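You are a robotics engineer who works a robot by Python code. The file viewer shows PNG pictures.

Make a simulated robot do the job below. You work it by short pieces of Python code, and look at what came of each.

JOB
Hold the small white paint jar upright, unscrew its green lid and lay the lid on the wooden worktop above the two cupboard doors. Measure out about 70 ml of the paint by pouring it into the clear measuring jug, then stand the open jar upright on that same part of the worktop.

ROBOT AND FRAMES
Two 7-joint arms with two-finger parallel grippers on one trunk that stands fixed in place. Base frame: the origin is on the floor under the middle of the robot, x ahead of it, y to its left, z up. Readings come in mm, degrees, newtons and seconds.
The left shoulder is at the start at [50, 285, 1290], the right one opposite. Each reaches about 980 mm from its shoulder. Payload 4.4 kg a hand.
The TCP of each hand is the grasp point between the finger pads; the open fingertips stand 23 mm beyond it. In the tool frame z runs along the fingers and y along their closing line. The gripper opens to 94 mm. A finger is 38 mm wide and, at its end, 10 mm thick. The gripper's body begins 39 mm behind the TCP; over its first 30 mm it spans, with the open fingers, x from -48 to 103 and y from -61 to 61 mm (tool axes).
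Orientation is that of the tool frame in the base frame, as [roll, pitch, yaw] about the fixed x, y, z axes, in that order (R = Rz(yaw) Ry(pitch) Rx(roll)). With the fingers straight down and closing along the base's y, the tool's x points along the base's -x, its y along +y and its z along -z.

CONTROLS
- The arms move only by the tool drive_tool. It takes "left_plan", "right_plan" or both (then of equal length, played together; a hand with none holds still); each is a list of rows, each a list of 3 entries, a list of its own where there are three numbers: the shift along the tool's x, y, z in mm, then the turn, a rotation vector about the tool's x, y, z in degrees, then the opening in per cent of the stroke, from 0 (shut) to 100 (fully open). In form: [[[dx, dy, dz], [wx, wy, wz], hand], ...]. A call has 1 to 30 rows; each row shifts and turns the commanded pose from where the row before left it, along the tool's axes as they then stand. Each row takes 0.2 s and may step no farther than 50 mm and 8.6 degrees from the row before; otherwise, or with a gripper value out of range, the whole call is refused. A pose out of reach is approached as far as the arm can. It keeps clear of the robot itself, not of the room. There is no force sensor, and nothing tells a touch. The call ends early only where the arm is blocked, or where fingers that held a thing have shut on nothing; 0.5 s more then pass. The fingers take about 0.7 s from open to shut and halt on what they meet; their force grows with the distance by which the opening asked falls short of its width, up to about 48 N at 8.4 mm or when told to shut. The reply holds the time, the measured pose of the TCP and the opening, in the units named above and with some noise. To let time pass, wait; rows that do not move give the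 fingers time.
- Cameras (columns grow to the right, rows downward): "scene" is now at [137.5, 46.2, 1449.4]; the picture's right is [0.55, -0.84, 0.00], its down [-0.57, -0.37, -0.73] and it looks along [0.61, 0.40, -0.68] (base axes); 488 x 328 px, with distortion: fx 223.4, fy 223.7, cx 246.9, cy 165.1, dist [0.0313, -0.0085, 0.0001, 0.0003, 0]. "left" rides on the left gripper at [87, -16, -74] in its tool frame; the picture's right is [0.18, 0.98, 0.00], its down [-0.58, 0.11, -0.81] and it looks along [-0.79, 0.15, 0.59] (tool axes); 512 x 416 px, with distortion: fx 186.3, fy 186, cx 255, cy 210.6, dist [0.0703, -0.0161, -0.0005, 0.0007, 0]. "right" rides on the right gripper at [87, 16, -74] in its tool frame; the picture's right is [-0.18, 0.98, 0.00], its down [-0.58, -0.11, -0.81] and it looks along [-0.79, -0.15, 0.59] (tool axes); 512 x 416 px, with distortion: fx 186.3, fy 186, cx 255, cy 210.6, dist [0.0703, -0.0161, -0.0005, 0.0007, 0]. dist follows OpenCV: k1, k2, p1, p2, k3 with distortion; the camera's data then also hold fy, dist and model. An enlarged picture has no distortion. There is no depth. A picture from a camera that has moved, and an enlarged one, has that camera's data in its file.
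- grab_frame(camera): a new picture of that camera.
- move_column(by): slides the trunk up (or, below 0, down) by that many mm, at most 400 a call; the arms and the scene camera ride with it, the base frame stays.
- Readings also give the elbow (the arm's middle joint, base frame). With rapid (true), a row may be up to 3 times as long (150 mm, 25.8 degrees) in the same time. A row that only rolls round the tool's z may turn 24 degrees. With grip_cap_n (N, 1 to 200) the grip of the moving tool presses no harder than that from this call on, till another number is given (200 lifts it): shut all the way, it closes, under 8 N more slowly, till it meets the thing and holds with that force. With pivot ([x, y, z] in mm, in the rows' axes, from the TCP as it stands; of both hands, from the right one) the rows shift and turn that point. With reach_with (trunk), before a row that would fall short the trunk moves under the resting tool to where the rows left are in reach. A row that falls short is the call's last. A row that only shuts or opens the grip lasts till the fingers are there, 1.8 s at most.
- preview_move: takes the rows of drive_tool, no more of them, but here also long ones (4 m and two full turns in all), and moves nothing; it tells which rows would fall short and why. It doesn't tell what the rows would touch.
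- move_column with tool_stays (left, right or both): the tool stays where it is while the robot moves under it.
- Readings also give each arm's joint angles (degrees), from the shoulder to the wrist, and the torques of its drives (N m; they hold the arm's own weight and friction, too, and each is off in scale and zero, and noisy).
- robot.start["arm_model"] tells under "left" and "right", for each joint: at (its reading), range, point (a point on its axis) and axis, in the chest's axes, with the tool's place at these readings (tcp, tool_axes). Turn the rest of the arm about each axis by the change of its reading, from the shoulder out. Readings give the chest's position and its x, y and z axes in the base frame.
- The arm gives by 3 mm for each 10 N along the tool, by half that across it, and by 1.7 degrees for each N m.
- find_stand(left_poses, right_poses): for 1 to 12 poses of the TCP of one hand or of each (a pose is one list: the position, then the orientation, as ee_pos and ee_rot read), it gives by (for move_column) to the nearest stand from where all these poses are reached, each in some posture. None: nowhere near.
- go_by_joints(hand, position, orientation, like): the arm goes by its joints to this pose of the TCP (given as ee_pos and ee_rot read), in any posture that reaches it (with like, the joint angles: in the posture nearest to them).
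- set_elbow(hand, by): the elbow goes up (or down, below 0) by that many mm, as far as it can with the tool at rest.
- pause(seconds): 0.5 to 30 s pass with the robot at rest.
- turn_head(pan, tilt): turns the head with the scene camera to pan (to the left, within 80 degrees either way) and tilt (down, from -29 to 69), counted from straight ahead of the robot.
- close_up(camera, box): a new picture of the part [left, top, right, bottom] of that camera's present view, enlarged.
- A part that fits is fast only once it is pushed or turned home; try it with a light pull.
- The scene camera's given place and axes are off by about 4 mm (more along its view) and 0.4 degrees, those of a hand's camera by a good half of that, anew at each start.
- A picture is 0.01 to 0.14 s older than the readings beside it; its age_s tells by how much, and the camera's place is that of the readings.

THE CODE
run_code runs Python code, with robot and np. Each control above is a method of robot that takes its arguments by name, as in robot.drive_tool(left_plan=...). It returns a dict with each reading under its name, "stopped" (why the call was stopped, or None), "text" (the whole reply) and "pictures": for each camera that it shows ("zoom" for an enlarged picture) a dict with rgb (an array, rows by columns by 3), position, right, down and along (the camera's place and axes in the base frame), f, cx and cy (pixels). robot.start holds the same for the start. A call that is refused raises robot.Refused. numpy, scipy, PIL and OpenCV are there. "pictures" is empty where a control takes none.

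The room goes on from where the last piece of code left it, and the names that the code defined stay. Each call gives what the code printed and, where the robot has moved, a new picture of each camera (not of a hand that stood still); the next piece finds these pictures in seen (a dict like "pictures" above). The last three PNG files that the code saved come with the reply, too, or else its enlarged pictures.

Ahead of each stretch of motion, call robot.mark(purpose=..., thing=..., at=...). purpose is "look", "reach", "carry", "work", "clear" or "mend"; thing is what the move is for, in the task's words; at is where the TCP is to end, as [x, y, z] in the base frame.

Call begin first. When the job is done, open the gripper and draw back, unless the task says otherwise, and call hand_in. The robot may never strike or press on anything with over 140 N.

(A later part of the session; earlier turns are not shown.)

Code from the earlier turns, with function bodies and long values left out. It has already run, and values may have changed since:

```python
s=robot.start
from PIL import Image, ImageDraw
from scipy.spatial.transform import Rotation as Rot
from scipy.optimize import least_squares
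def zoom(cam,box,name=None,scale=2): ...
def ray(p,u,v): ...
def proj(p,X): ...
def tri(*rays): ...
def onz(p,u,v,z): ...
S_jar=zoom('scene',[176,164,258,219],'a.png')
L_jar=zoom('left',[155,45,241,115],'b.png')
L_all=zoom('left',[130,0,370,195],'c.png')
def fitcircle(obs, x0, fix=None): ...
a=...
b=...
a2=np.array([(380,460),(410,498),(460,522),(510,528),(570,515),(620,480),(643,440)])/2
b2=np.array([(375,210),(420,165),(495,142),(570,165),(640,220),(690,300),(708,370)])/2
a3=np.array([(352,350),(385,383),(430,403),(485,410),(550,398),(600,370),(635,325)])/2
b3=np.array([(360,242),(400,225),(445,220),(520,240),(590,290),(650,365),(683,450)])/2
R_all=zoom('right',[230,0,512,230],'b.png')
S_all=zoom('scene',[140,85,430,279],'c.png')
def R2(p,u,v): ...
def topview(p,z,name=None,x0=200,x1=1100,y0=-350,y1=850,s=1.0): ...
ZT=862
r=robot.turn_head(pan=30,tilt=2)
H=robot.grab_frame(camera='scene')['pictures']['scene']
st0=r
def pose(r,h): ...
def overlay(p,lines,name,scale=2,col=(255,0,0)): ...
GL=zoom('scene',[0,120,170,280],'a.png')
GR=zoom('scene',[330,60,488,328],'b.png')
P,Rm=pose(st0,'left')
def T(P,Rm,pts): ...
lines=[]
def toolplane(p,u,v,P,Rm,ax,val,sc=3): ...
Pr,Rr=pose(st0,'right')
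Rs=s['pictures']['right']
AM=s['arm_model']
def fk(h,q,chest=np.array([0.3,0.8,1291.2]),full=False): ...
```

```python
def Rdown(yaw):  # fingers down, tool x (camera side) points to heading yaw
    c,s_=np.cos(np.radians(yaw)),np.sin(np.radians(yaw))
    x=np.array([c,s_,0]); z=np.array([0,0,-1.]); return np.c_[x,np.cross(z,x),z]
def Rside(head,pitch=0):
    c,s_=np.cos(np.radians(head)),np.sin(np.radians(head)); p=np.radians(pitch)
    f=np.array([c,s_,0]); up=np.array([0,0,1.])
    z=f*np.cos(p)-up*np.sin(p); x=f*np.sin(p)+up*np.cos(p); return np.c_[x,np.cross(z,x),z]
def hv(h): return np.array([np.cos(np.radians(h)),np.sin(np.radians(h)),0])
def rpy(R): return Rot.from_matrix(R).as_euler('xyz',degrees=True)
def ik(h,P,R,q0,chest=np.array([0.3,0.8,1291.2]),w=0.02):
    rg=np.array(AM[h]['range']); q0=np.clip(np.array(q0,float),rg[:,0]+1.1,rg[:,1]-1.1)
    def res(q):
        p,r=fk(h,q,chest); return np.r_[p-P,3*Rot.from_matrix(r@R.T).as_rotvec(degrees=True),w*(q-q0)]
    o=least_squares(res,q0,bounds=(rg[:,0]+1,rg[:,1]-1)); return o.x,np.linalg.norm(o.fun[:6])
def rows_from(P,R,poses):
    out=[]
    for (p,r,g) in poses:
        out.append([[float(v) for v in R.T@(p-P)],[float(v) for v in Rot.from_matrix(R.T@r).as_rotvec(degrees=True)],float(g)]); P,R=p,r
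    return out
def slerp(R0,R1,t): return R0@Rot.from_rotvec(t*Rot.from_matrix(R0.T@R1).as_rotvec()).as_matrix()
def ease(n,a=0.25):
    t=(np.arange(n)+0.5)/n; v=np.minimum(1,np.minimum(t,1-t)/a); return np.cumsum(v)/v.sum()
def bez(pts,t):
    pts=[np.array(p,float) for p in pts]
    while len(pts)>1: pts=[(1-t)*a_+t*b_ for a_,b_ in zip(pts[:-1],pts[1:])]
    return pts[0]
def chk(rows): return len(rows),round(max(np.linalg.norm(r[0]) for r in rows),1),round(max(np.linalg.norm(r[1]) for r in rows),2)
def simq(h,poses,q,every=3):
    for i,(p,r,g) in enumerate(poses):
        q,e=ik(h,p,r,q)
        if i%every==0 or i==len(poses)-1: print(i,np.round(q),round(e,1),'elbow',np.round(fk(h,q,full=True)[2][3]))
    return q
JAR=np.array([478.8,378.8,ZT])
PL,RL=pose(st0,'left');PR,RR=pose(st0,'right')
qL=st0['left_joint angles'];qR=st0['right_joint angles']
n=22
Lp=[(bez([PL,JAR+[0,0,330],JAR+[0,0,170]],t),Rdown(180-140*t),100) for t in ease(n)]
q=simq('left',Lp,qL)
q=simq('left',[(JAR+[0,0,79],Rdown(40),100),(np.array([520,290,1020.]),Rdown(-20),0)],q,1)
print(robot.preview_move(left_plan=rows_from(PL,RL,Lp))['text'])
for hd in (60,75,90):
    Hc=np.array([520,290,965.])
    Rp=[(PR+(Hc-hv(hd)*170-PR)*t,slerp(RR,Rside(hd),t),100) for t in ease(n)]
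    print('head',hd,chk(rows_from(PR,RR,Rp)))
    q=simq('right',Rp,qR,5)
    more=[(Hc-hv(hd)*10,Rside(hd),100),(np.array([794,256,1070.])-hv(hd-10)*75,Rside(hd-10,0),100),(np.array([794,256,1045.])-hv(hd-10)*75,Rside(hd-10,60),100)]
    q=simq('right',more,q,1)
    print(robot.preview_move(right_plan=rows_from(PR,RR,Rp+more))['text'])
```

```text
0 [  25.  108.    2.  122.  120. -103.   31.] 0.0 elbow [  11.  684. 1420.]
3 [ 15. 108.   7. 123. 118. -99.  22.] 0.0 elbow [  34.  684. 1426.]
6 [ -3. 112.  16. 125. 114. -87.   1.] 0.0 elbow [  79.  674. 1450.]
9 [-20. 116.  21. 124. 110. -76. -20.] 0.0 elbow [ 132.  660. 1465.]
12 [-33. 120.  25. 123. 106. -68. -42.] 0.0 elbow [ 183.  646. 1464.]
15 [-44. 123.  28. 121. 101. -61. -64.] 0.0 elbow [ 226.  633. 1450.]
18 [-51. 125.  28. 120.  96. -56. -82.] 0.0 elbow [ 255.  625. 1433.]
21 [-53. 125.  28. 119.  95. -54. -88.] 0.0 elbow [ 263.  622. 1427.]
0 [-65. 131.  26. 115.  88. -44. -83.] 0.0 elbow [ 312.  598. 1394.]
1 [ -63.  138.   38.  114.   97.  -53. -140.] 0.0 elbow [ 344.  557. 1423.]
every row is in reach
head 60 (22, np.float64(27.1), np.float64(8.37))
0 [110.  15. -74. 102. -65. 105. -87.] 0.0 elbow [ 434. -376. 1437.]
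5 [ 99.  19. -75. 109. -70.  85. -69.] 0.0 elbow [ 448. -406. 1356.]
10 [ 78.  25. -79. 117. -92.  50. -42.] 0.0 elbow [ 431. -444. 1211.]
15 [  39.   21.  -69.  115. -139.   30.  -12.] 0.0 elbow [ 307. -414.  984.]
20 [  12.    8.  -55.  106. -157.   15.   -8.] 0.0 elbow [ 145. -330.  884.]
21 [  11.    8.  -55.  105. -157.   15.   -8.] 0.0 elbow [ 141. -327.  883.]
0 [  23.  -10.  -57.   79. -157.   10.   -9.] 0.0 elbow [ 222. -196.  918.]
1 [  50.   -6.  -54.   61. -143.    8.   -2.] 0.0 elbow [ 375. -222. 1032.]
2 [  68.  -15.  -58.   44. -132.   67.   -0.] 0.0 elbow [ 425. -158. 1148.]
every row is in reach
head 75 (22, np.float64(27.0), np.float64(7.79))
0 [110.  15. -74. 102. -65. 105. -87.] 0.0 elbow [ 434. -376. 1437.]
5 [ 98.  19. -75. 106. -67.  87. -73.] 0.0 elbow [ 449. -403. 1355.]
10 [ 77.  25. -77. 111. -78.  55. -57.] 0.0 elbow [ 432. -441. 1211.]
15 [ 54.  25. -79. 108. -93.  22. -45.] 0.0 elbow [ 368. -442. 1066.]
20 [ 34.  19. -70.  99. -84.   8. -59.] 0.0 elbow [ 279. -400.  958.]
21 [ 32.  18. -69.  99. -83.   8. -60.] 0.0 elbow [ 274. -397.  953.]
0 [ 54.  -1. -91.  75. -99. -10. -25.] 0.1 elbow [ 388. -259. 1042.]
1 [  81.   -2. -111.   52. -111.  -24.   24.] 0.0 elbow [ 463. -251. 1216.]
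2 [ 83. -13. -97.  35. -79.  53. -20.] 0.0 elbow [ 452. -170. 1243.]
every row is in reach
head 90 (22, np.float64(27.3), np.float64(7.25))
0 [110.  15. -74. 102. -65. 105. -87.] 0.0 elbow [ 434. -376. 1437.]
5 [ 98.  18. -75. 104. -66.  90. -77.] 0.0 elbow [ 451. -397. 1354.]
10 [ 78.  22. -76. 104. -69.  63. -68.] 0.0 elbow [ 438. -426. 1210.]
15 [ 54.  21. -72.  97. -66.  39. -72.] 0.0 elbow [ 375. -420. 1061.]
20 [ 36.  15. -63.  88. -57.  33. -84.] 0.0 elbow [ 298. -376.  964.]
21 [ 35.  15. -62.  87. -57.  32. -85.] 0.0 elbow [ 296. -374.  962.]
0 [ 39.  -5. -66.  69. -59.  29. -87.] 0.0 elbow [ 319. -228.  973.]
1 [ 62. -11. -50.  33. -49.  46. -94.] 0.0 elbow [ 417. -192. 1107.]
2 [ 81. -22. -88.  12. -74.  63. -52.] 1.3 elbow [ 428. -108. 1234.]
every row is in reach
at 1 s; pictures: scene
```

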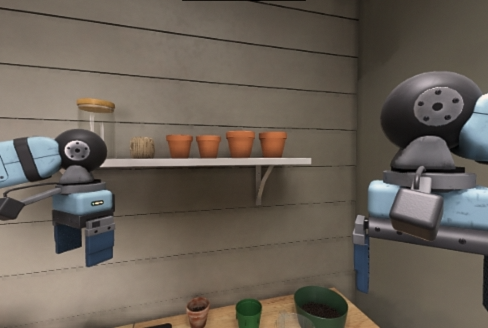

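```python
def show(r):
    print('t',r['t'],'stopped',r['stopped'])
    for h in ('left','right'):
        print(h,r[h+'_ee_pos'],r[h+'_ee_rot'],'gap',r[h+'_finger_gap'],'\n   q',r[h+'_joint angles'],'\n   tq',r[h+'_joint torques'],'elbow',r[h+'_elbow'])
    print('chest',r['chest position'])
CMD={'left':(PL,RL),'right':(PR,RR)}
def drive(left=None,right=None,**kw):
    global last
    a_={}
    for h,ps in (('left',left),('right',right)):
        if ps is not None:
            a_[h+'_plan']=rows_from(*CMD[h],ps); print(h,chk(a_[h+'_plan']))
    last=robot.drive_tool(**a_,**kw)
    for h,ps in (('left',left),('right',right)):
        if ps is not None: CMD[h]=(np.array(ps[-1][0],float),ps[-1][1])
    show(last)
    for h in ('left','right'):
        p,r=pose(last,h); print(h,'err',np.round(p-CMD[h][0],1),np.round(Rot.from_matrix(r@CMD[h][1].T).as_rotvec(degrees=True),2))
    return last
robot.mark(purpose='look',thing='the paint jar',at=[349,499,1363])
robot.turn_head(pan=30,tilt=46)
n=26
Lp=[(bez([PL,JAR+[0,0,330],JAR+[0,0,155]],t),Rdown(180-170*t),100) for t in ease(n,0.2)]
HO=np.array([500,310,965.])
Rp=[(bez([PR,[470,60,1080],HO-hv(90)*130],t),slerp(RR,Rside(90),t),100) for t in ease(n,0.2)]
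print(min(np.linalg.norm(a_[0]-b_[0]) for a_,b_ in zip(Lp,Rp)))
pv=robot.preview_move(left_plan=rows_from(PL,RL,Lp),right_plan=rows_from(PR,RR,Rp))['text'];print(pv)
if 'every row' in pv:
    robot.mark(purpose='reach',thing='the small white paint jar, by its green lid',at=[479,379,941])
    drive(Lp,Rp)
```

```text
206.57899215554326
every row is in reach
left (26, np.float64(22.0), np.float64(8.17))
right (26, np.float64(28.3), np.float64(5.76))
t 8.5 stopped None
left [478.5, 377.0, 1017.5] [-179.9, 0.0, 9.8] gap 93.8 
   q [-55.0, 126.4, 27.6, 118.8, 93.9, -52.3, -117.6] 
   tq [17.56, 6.91, 9.0, -0.88, -0.12, 0.13, -0.14] elbow [269.9, 617.8, 1422.1]
right [500.5, 179.7, 966.3] [-96.3, -89.9, 6.2] gap 94.1 
   q [36.6, 8.8, -66.1, 84.8, -59.6, 27.5, -83.1] 
   tq [21.86, -5.09, 6.87, 9.21, 0.41, -0.18, 0.06] elbow [302.7, -330.0, 958.4]
chest [0.3, 0.5, 1290.9]
left err [-0.3 -1.8  0.5] [ 0.1   0.02 -0.2 ]
right err [ 0.5 -0.3  1.3] [-0.01  0.1  -0.1 ]
at 8 s; pictures: scene, right, left
```

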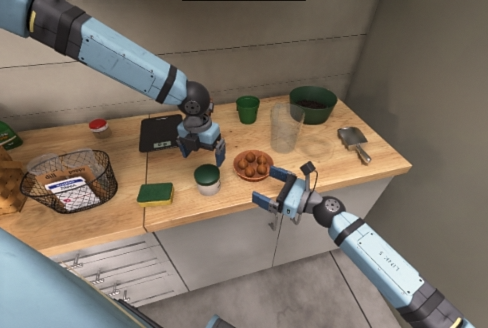

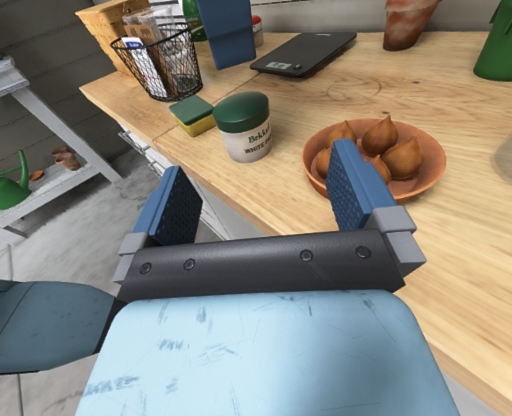

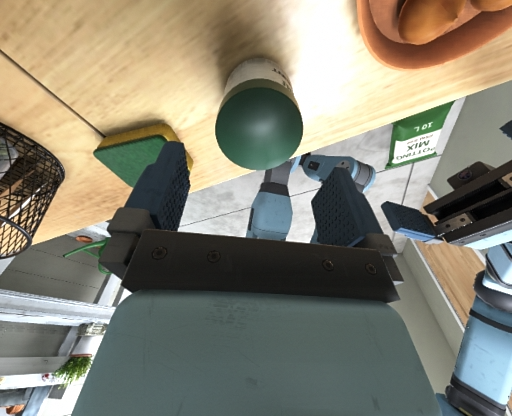

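```python
def circ(c,r,R=np.eye(3),n=72):
    t=np.linspace(0,2*np.pi,n+1); return np.array(c)+np.c_[r*np.cos(t),r*np.sin(t),0*t]@R.T
L2=zoom('left',[180,48,340,178],'a.png'); R2p=zoom('right',[190,84,296,170],'b.png')
for p in (L2,R2p): print({k:v for k,v in p.items() if k!='rgb'})
S_jug2=zoom('scene',[245,98,331,156],'c.png')
```

```text
{'position': array([ 560.9,  407.3, 1091.5]), 'right': array([ 0.3477, -0.9376,  0.001 ]), 'down': array([-0.5534, -0.2044,  0.8075]), 'along': array([-0.7569, -0.2813, -0.5899]), 'f': 604.6, 'cx': 240.5, 'cy': 513.5, 'age_s': 0.106}
{'position': array([ 518.2,  106.6, 1051.4]), 'right': array([ 0.9831, -0.0023, -0.1829]), 'down': array([-0.1103, -0.8049, -0.583 ]), 'along': array([-0.1458,  0.5934, -0.7916]), 'f': 908.2, 'cx': 313.3, 'cy': 606.4, 'age_s': 0.125}
at 8 s; pictures: a.png, b.png, c.png
```

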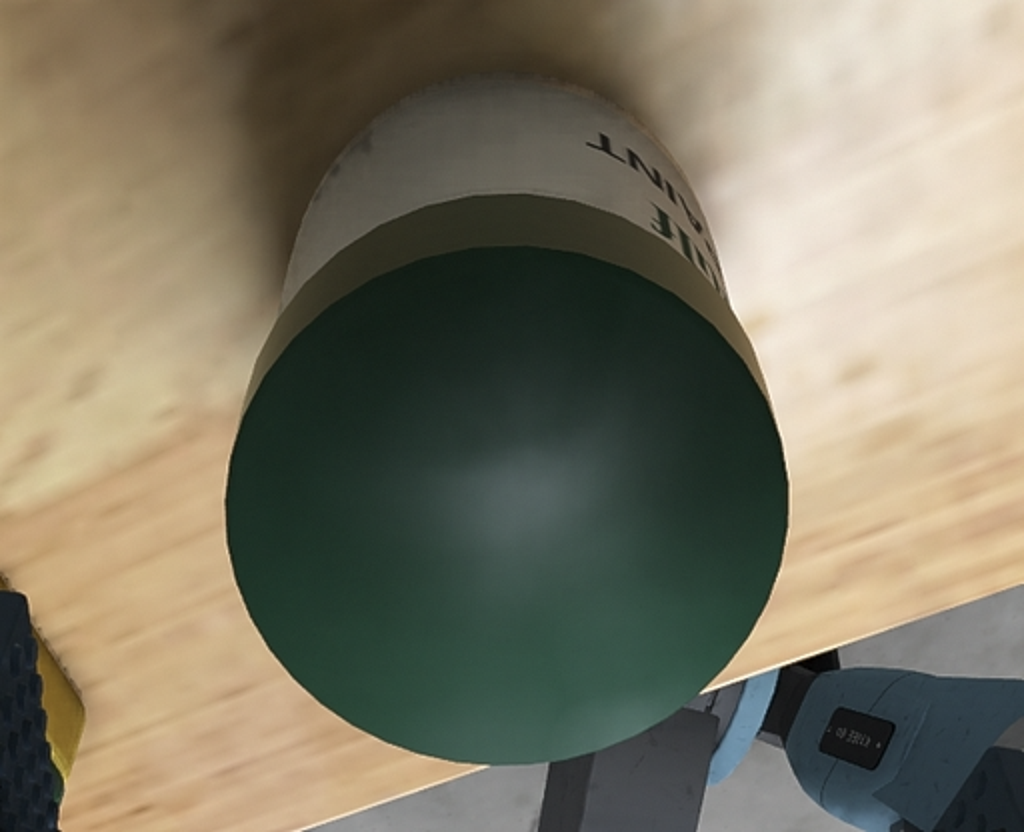

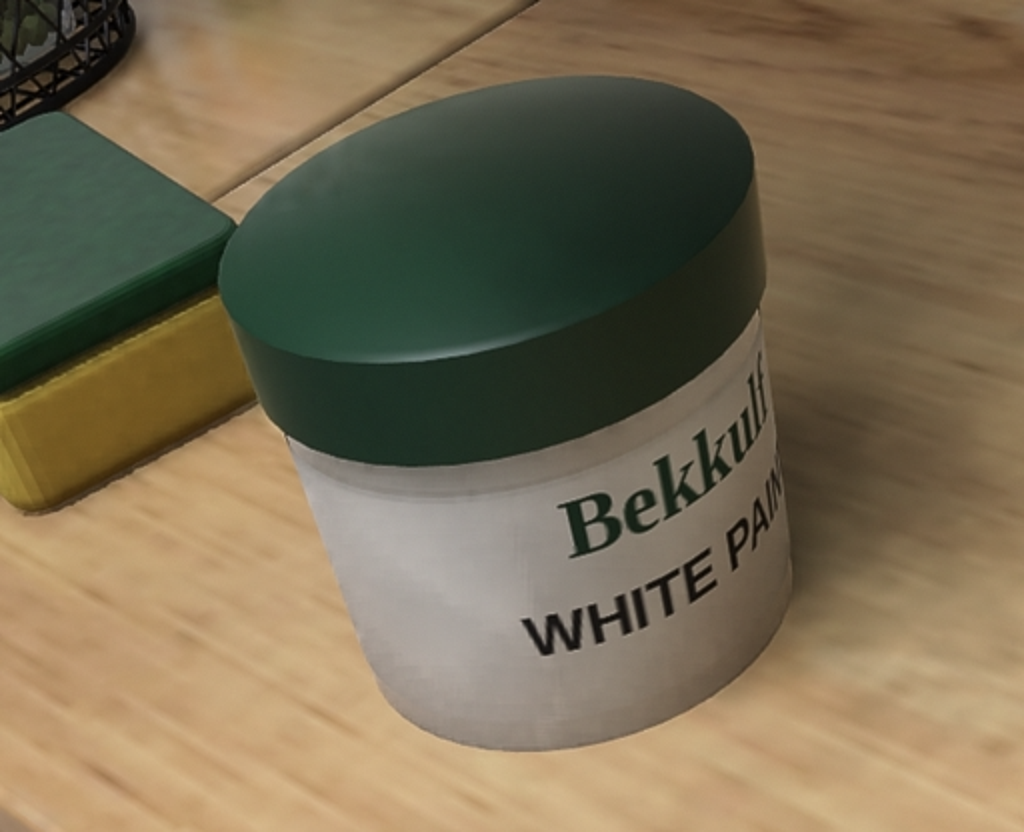

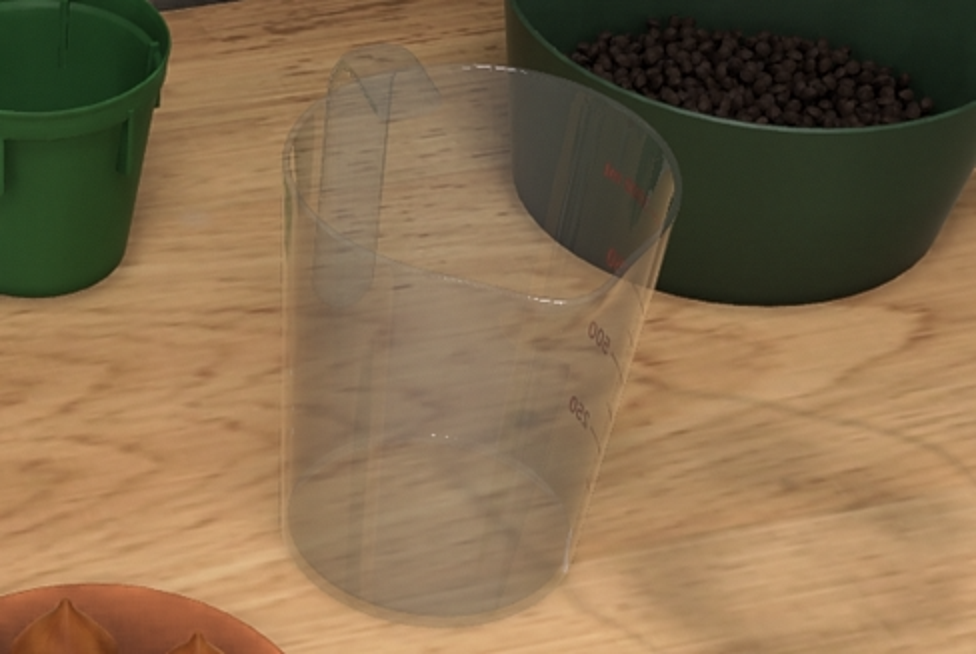

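```python
def px(l): return (np.array(l,float)+0.5)/2-0.5
top=[(L2,px([(226,510),(245,410),(300,330),(400,265),(510,246),(620,265),(710,325),(770,410),(789,505),(770,600),(700,695),(610,748),(510,765),(400,746),(310,695),(245,600)])),
     (R2p,px([(220,275),(240,222),(330,150),(450,97),(590,75),(700,95),(752,155),(720,232),(620,302),(500,346),(380,364),(280,350)]))]
lb=[(L2,px([(283,310),(340,252),(420,208),(510,193),(600,208),(680,255),(733,315)])),(R2p,px([(275,425),(330,455),(410,466),(510,458),(620,421),(710,365),(760,305)]))]
bot=[(L2,px([(325,180),(370,120),(440,82),(505,72),(580,86),(650,132),(692,190)])),(R2p,px([(385,697),(440,735),(530,751),(620,738),(710,697),(770,642)]))]
def res(x):
    o=[]
    for obs,z,r in ((top,x[2],x[5]),(lb,x[3],x[5]),(bot,x[4],x[6])):
        for p,pts in obs:
            for u,v in pts: o.append(np.hypot(*(onz(p,u,v,z)[:2]-x[:2]))-r)
    return o
o=least_squares(res,[479,379,931,915,862,40,37.7]);print(np.round(o.x,1),np.round(o.fun,1))
for ob in top: print(fitcircle([ob],[479,379,931,40],{2:o.x[2]})[0])
for ob in bot: print(fitcircle([ob],[479,379,862,40],{2:o.x[4]})[0])
```

```text
[473.3 369.3 936.7 921.7 868.8  38.4  34.2] [ 1.7  0.8 -0.3 -1.4 -2.3 -2.6 -2.8 -2.2 -1.2  0.3  2.1  3.4  3.7  3.9
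  3.9  2.6 -4.  -3.9 -3.4 -0.5  1.6  2.4  3.1  3.3  2.2  1.   0.1 -1.6
  0.1 -0.9 -1.6 -2.2 -2.5 -2.8 -2.6 -3.  -2.1 -1.   0.8  1.7  2.6  3.4
  1.4  1.  -0.1 -0.7 -0.9 -0.7 -0.2 -1.8 -2.4 -1.3  0.1  1.8  3.7]
[469.8943168  369.56091527 936.7058348   39.16455967]
[476.89038914 368.75625248 936.705836    38.27043787]
[469.96885583 369.40703439 868.7937161   36.64549468]
[476.45437133 372.46853179 868.79371607  36.42518971]
at 8 s; pictures: none, as the robot has not moved
```

```python
def fingerlines(r,h):
    P,Rm=pose(r,h); g=r[h+'_finger_gap']/2; L=[]
    for sg in (-1,1):
        L.append(T(P,Rm,[[-19,sg*g,23],[19,sg*g,23],[19,sg*g,-39],[-19,sg*g,-39],[-19,sg*g,23]]))
        L.append(T(P,Rm,[[-19,sg*g,23],[-19,sg*(g+10),23],[19,sg*(g+10),23],[19,sg*g,23]]))
    return L
def jarlines(c,zt=931,zl=915,zb=862,rl=39.5,rb=37.5):
    return [(circ([c[0],c[1],z],r),(0,255,255)) for z,r in ((zt,rl),(zl,rl),(zb,rb))]
st1=last
FL=fingerlines(last,'left')+fingerlines(last,'right')+jarlines([473,372],937,921,868,39,36.7)
L3=zoom('left',[110,40,410,284]); overlay(L3,FL,'a.png',3)
R3=zoom('right',[110,0,430,260]); overlay(R3,FL,'b.png',3)
S3=zoom('scene',[160,115,325,226]); overlay(S3,FL,'c.png',3)
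```

```text
at 8 s; pictures: a.png, b.png, c.png
```

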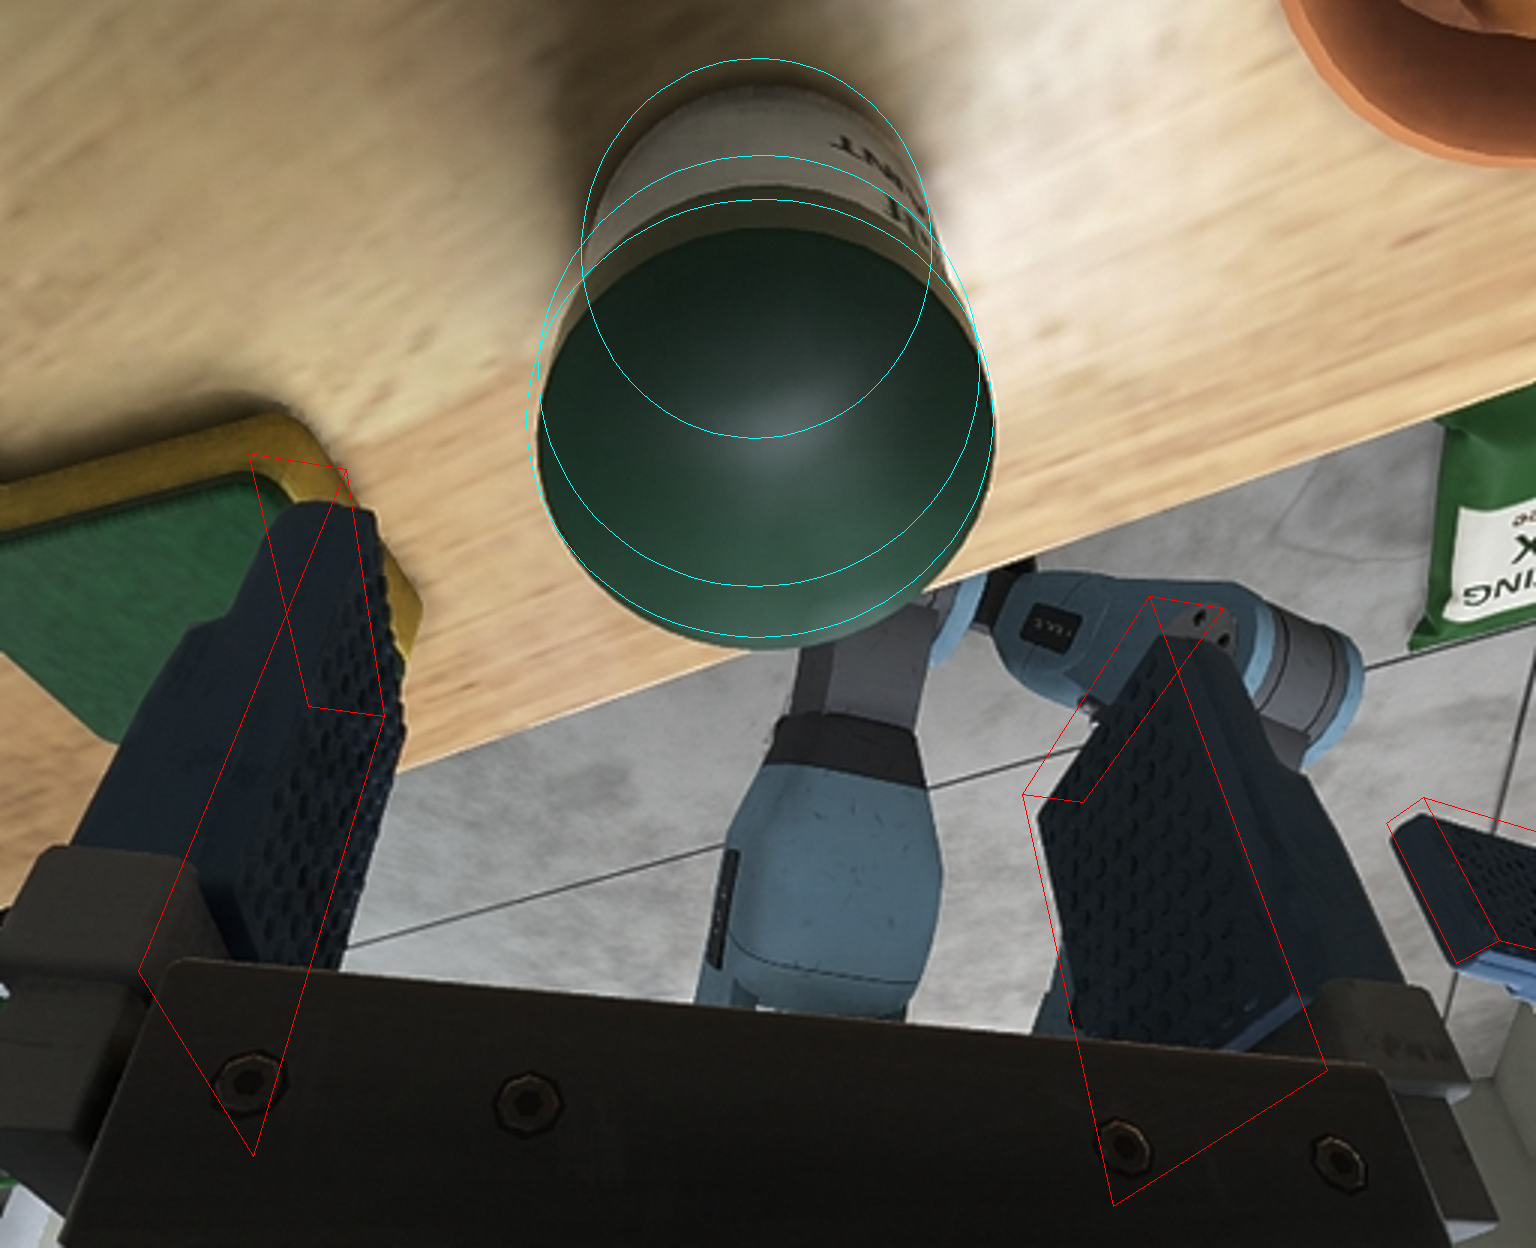

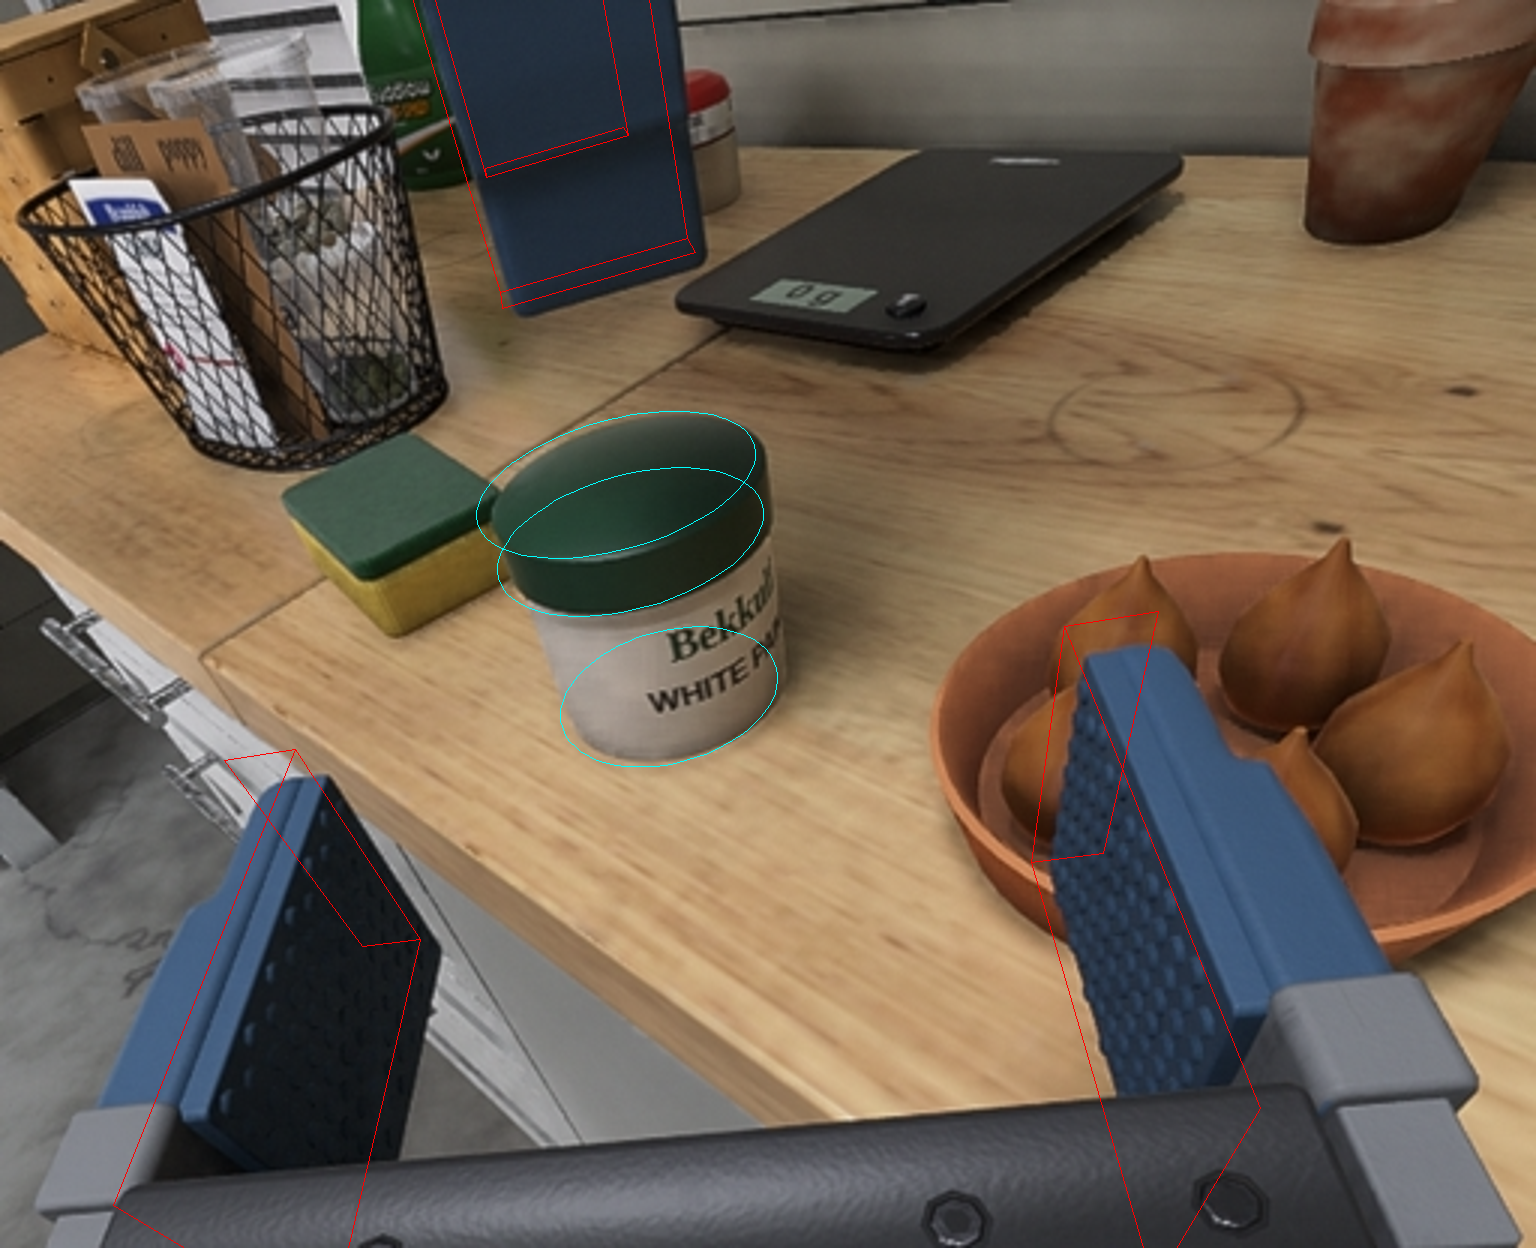

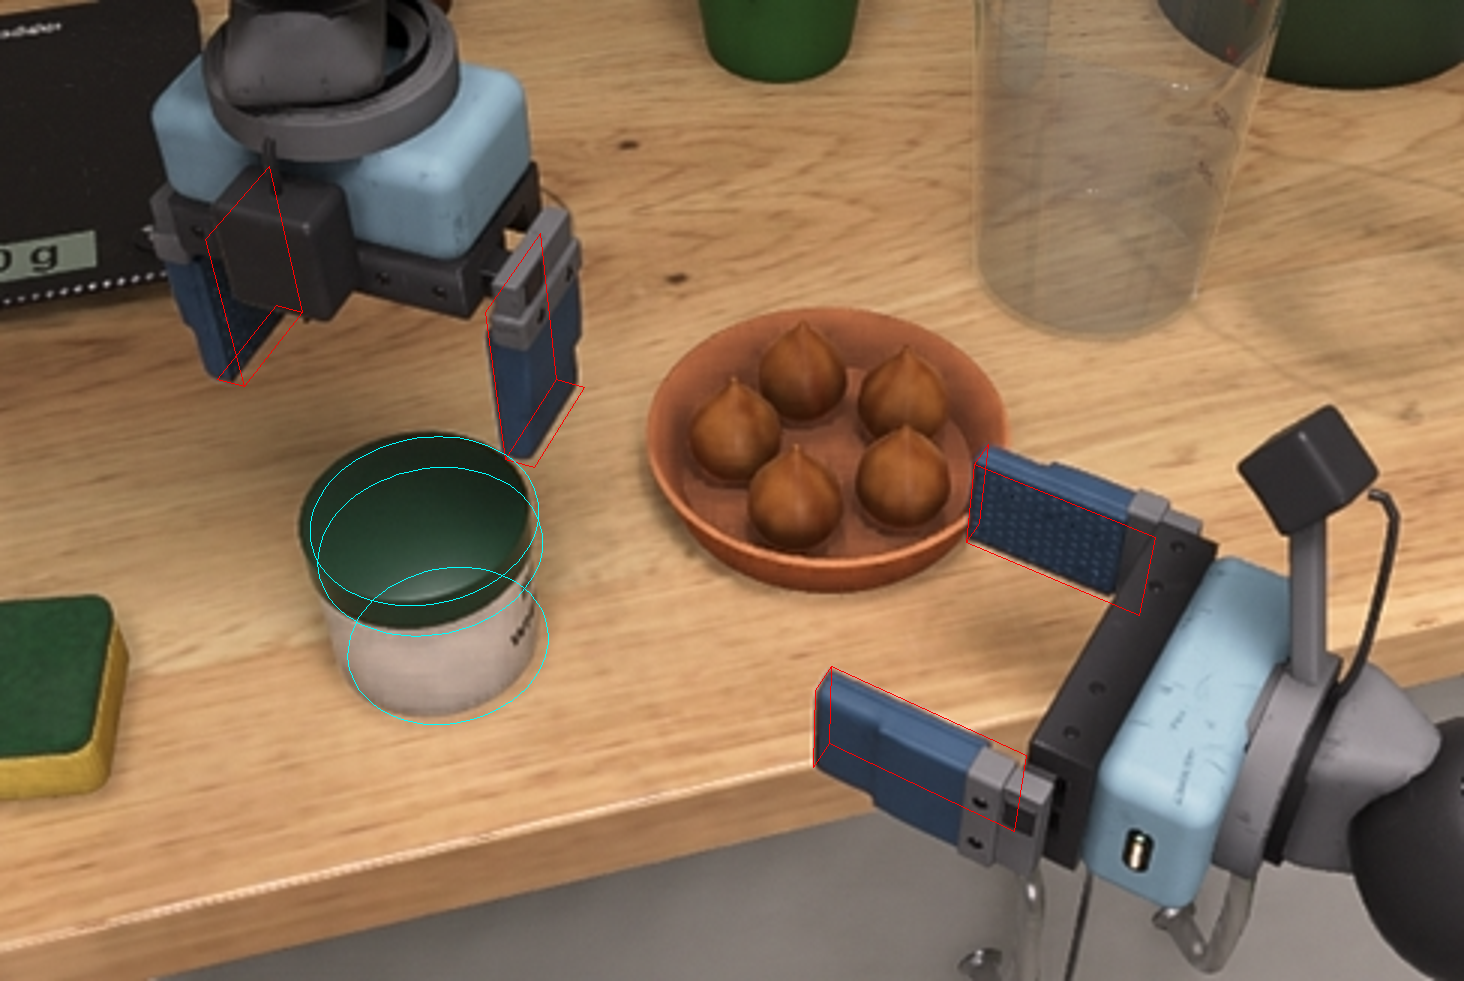

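```python
def corr(p,c):
    q=dict(p); B=np.c_[p['right'],p['down'],p['along']]
    U,_,Vt=np.linalg.svd(B); B=U@Vt
    q['position']=np.array(p['position'])+B@c[:3]; B2=B@Rot.from_rotvec(np.radians(c[3:6])).as_matrix()
    q['right'],q['down'],q['along']=B2.T; return q
def p3(u,v): return (np.array([u,v])+0.5)/3-0.5
def p2(u,v): return (np.array([u,v])+0.5)/2-0.5
PL1,RL1=pose(st1,'left');PR1,RR1=pose(st1,'right')
tl=lambda *v: PL1+RL1@np.array(v,float); tr=lambda *v: PR1+RR1@np.array(v,float)
known=[('left',L3,p3(374,511),tl(19,-47,23)),('left',L3,p3(406,737),tl(-19,-47,23)),('left',L3,p3(1165,637),tl(19,47,23)),('left',L3,p3(1037,820),tl(-19,47,23)),('left',L3,p3(1421,813),tr(-19,47,23)),
('right',R3,p3(327,776),tr(19,-47,23)),('right',R3,p3(441,955),tr(-19,-47,23)),('right',R3,p3(1083,657),tr(19,47,23)),('right',R3,p3(1052,880),tr(-19,47,23)),('right',R3,p3(515,319),tl(-19,57,23)),('right',R3,p3(709,263),tl(19,57,23)),
('scene',S3,p3(502,453),tl(-19,47,23)),('scene',S3,p3(236,382),tl(-19,-47,23)),('scene',S3,p3(832,669),tr(19,-47,23)),('scene',S3,p3(968,542),tr(-19,47,23))]
feat=[[('scene',S_all,p2(363,253)),('right',R_all,p2(647,355)),('left',L_all,p2(346,607)),('scene',S3,p3(676,278)),('right',R3,p3(1327,527))],
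[('scene',S_all,p2(347,201)),('right',R_all,p2(701,424)),('left',L_all,p2(424,685)),('scene',S3,p3(628,146)),('right',R3,p3(1461,391))],
[('scene',S3,p3(735,379)),('right',R3,p3(1143,557))],[('scene',S3,p3(803,320)),('right',R3,p3(1344,539))],[('scene',S3,p3(906,347)),('right',R3,p3(1466,641))],[('scene',S3,p3(907,427)),('right',R3,p3(1299,728))],
[('scene',S_all,p2(167,229)),('left',L_all,p2(617,545)),('right',R3,p3(906,299))],
[('scene',S_all,p2(968,343)),('right',R_all,p2(19,647))]]
cobs=[('left',*top[0],0),('right',*top[1],0),('scene',S_jar,a-0.25,0),('left',L_jar,b-0.25,0),
('left',*lb[0],1),('right',*lb[1],1),('scene',S_jar,a3-0.25,1),('left',L_jar,b3-0.25,1),
('left',*bot[0],2),('right',*bot[1],2),('scene',S_jar,a2-0.25,2),('left',L_jar,b2-0.25,2)]
F0=np.array([tri(*[ray(p,*uv) for c,p,uv in f])[0] for f in feat])
def res(x,pr=False):
    C={'scene':x[0:6],'left':x[6:12],'right':x[12:18]}; j=x[18:25]; F=x[25:].reshape(-1,3)
    o=[C['scene']/[4,4,6,.4,.4,.4],C['left']/[2.5,2.5,3.5,.25,.25,.25],C['right']/[2.5,2.5,3.5,.25,.25,.25]]
    for c,p,uv,X in known: o.append((proj(corr(p,C[c]),X)[0]-uv)/1.2)
    for f,X in zip(feat,F):
        for c,p,uv in f: o.append((proj(corr(p,C[c]),X)[0]-uv)/0.6)
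    o.append((F[:2,2]-j[4])/1.0)
    for c,p,pts,k in cobs:
        q=corr(p,C[c]); o.append(np.array([np.hypot(*(onz(q,u,v,j[2+k])[:2]-j[:2]))-j[5+(k==2)] for u,v in pts])/0.7)
    if pr:
        for v in o: print(np.round(v,1))
    return np.concatenate(o)
o=least_squares(res,np.r_[np.zeros(18),475,374,935,920,866,39,37,F0.ravel()])
print(np.round(o.x[:18].reshape(3,6),2),np.round(o.x[18:25],1),np.round(o.x[25:].reshape(-1,3),1));res(o.x,True)
CAL={'scene':o.x[0:6],'left':o.x[6:12],'right':o.x[12:18]};JF=o.x[18:25]
print(np.round(np.sqrt(np.diag(np.linalg.inv(o.jac.T@o.jac)))[:25],2))
```

```text
[[ 19.25   8.04   3.69   1.02  -1.41  -1.21]
 [-12.57  -2.16 -30.1   -0.29   5.65  -5.92]
 [ -3.34  -4.63  -3.85  -1.04   1.23   0.15]] [481.9 377.7 933.  918.9 864.6  41.3  38.8] [[ 706.3  427.9  855.3]
 [ 782.1  506.1  853.5]
 [ 606.5  328.4  916.6]
 [ 652.5  326.   913.9]
 [ 661.1  284.1  912.7]
 [ 616.5  258.7  918.3]
 [ 582.5  629.8  871.5]
 [ 918.7 -167.6  879.1]]
[ 4.8  2.   0.6  2.6 -3.5 -3. ]
[ -5.   -0.9  -8.6  -1.2  22.6 -23.7]
[-1.3 -1.9 -1.1 -4.2  4.9  0.6]
[21.9  5.9]
[ 7.3 -4.9]
[-29.1  18.4]
[-25.4   5.6]
[ 65.1 -48.3]
[-5.1 -0.6]
[-4.  -0.7]
[-6.9  1.5]
[-8.3  0.1]
[-4.5  0.1]
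[-4.9  0.9]
[-2.6  2.6]
[0.  0.9]
[-6.   2.1]
[-3.2  4.5]
[-1.9 -0.9]
[-1.2  2.2]
[-8.  -0.9]
[-3.3 -1.1]
[-1.4 -4.6]
[-1.5 -1.3]
[-0.2  1.6]
[-13.   6.]
[-2.  -3.1]
[-5.7 -3.7]
[-0.7  3.2]
[ 1.2 -1.3]
[-0.9  2.3]
[ 0.9 -0.7]
[-1.   2.5]
[ 0.9 -0.7]
[-0.6  3.4]
[ 1.  -1.2]
[-4.3  3.7]
[-5.4 17.5]
[-10.6   6.8]
[1.1 0.3]
[ 1.6 -0.4]
[ -9.3 -11.1]
[0.6 0.6 0.8 1.7 2.5 4.  4.8 6.  6.8 7.6 7.7 7.4 6.  4.5 3.7 1.3]
[ 2.   0.8 -3.4 -4.7 -6.  -7.6 -8.4 -8.1 -7.  -4.2 -0.4  2.2]
[-0.7 -1.1 -2.2 -4.1 -5.8 -5.8 -4.2 -1.5  0.8  1.   0.1 -1.3]
[-0.8 -1.1 -1.8 -2.  -2.4 -3.3 -2.3 -0.6  0.1 -0.2 -0.1  0.4 -0.8 -0.5]
[1.6 2.  3.1 4.  4.9 5.2 5.5]
[ 3.4  3.1  1.6  0.2 -2.8 -5.2 -6.4]
[ 1.3  1.5  1.6  1.7  1.  -0.5 -2.9]
[-1.  -0.7 -0.4 -0.6 -1.3 -1.  -0.4]
[2.5 4.3 4.6 4.9 5.2 5.1 4.7]
[ 2.1  0.7 -0.9 -2.7 -4.8 -5.7]
[ 0.  -0.9 -1.5 -1.3 -1.4 -2.3 -3.4]
[ 0.7 -0.6 -0.7 -2.  -2.4 -2.3 -1.9]
[1.64 1.51 1.4  0.12 0.12 0.15 0.42 0.35 0.45 0.06 0.08 0.09 0.28 0.33
 0.48 0.08 0.06 0.08 0.19 0.23 0.29 0.33 0.53 0.11 0.25]
at 8 s; pictures: none, as the robot has not moved
```

```python
for v in [(x,y,23) for x in (-19,19) for y in (-57,-47,47,57)]: print(v,np.round((proj(L3,tr(*v))[0]+.5)*3-.5))
for c,p,uv,X in known: print(c,np.round((proj(p,X)[0]+.5)*3-.5),np.round((uv+.5)*3-.5))
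cands=[tr(x,y,23) for x in (-19,19) for y in (-57,-47,47,57)]
Xb=min(cands,key=lambda X:np.linalg.norm(proj(L3,X)[0]-p3(1423,797)))
known[4]=('left',L3,p3(1421,813),Xb)
o=least_squares(res,np.r_[np.zeros(18),475,374,935,920,866,39,37,F0.ravel()],loss='soft_l1',f_scale=1.5)
print(np.round(o.x[:18].reshape(3,6),2),np.round(o.x[18:25],1),np.round(o.x[25:].reshape(-1,3),1));res(o.x,True)
CAL={'scene':o.x[0:6],'left':o.x[6:12],'right':o.x[12:18]};JF=o.x[18:25]
```

```text
(-19, -57, 23) [1387.  823.]
(-19, -47, 23) [1424.  798.]
(-19, 47, 23) [1951.  431.]
(-19, 57, 23) [2037.  371.]
(19, -57, 23) [1456.  963.]
(19, -47, 23) [1500.  940.]
(19, 47, 23) [2159.  588.]
(19, 57, 23) [2274.  526.]
left [345. 469.] [374. 511.]
left [384. 716.] [406. 737.]
left [1150.  597.] [1165.  637.]
left [1023.  795.] [1037.  820.]
left [1951.  431.] [1421.  813.]
right [296. 749.] [327. 776.]
right [421. 939.] [441. 955.]
right [1064.  627.] [1083.  657.]
right [1031.  863.] [1052.  880.]
right [502. 309.] [515. 319.]
right [696. 253.] [709. 263.]
scene [506. 459.] [502. 453.]
scene [244. 386.] [236. 382.]
scene [832. 667.] [832. 669.]
scene [966. 543.] [968. 542.]
[[-3.31  2.44  8.46  0.17  0.37  0.03]
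 [-1.78 -4.03 -3.3  -0.22 -0.14 -0.38]
 [-3.98 -2.62 -1.47 -0.08  0.35  0.01]] [474.1 374.1 937.6 922.5 871.1  38.7  36.4] [[ 685.   402.3  871.7]
 [ 754.2  471.1  871.9]
 [ 597.4  320.4  923.2]
 [ 638.8  314.5  923. ]
 [ 645.5  273.4  922.7]
 [ 606.9  253.2  924.3]
 [ 578.7  598.2  892.3]
 [ 916.5 -184.8  862.3]]
[-0.8  0.6  1.4  0.4  0.9  0.1]
[-0.7 -1.6 -0.9 -0.9 -0.6 -1.5]
[-1.6 -1.  -0.4 -0.3  1.4  0. ]
[ 1.1 -0. ]
[0.6 1.4]
[-1.9 -0.7]
[-1.5  0.1]
[1.4 1. ]
[-0.5 -1.4]
[ 0.4 -0.1]
[ 1.2 -0.7]
[-1.   0.3]
[1.  1.9]
[0.6 2.3]
[-0.5  1.3]
[-0.7  0.6]
[-0.  -0.4]
[-0.6  0.1]
[ 0.7 -0.1]
[ 1.  -0.3]
[-0.   0.2]
[-0.2  0.2]
[0.3 0.6]
[0.4 0.3]
[ 0.1 -1.5]
[0.4 0.3]
[-0.  -0.7]
[0.3 0.7]
[-0.1  0.4]
[ 0.1 -0.2]
[-0.2  0.5]
[ 0.2 -0.1]
[-0.1  0.3]
[ 0.1 -0.1]
[ 0.1 -0.6]
[-0.2  0.2]
[ 0.7 -0.6]
[0.1 0.7]
[-1.   0.5]
[0. 0.]
[ 0. -0.]
[0.5 0.7]
[-0.2  0.2  0.3  0.3  0.   0.2 -0.2 -0.1 -0.1  0.3  0.4  0.5 -0.1 -0.3
  0.3 -0.4]
[-0.6 -0.5 -1.3  0.7  1.3  0.4 -0.1 -0.  -0.3 -0.   0.8  0.8]
[ 0.1  0.5  0.6  0.  -0.9 -1.1 -0.3  0.5  1.1  0.4 -0.6 -1.3]
[-0.1  0.1 -0.1 -0.  -0.6 -1.6 -0.9  0.5  0.9  0.3 -0.   0.1 -1.1 -0.4]
[ 0.1 -0.2 -0.  -0.  -0.  -0.4 -0.5]
[ 0.1  0.  -0.1  0.5 -0.2 -0.3  0.3]
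[ 1.   0.2 -0.2 -0.2 -0.1 -0.2 -0.7]
[ 0.2  0.4  0.7  0.4 -0.3 -0.1  0.5]
[-0.5  0.2 -0.2 -0.4 -0.5 -0.5 -0.5]
[-0.4 -0.6  0.1  0.5  0.4  0.7]
[ 0.3 -0.5 -0.8 -0.1  0.7  0.8  0.5]
[ 0.5 -0.2  0.4 -0.3 -0.3  0.   0.6]
at 8 s; pictures: none, as the robot has not moved
```

```python
ZT=871; JAR=np.array([474.1,374.1,ZT])
def Z(cam,box,name=None,scale=2): return corr(zoom(cam,box,name,scale),CAL[cam])
CMD['left']=pose(last,'left'); CMD['right']=pose(last,'right')
P0,R0=CMD['left']
Lp=[(bez([P0,[474.1,374.1,990],[474.1,374.1,947]],t),slerp(R0,Rdown(-15),t),100) for t in ease(6,0.3)]
drive(left=Lp)
st2=last
FL=fingerlines(last,'left')+jarlines(JAR,937.6,922.5,871.1,38.7,36.4)
L4=Z('left',[110,60,410,304]); overlay(L4,FL,'a.png',2)
R4=Z('right',[170,50,320,172]); overlay(R4,FL,'b.png',2)
S4=Z('scene',[165,142,250,199]); overlay(S4,FL,'c.png',2)
```

```text
left (6, np.float64(17.6), np.float64(5.87))
t 10.1 stopped None
left [475.8, 374.3, 947.4] [179.6, 0.0, -14.9] gap 93.8 
   q [-63.2, 131.7, 24.5, 115.6, 88.8, -42.3, -137.6] 
   tq [19.28, 6.15, 7.66, -0.2, -0.11, 0.16, -0.02] elbow [313.2, 593.9, 1403.2]
right [500.4, 180.0, 966.5] [135.2, -89.9, 134.7] gap 94.1 
   q [36.5, 8.8, -66.1, 84.7, -59.6, 27.6, -83.3] 
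   tq [22.03, -6.36, 7.22, 8.59, 0.45, -0.18, 0.01] elbow [303.9, -331.4, 961.3]
chest [0.2, -0.6, 1291.5]
left err [1.7 0.2 0.4] [-0.39  0.1   0.1 ]
right err [-0.1  0.3  0.2] [-0.06 -0.17  0.  ]
at 10 s; pictures: scene, right, left, a.png, b.png, c.png
```

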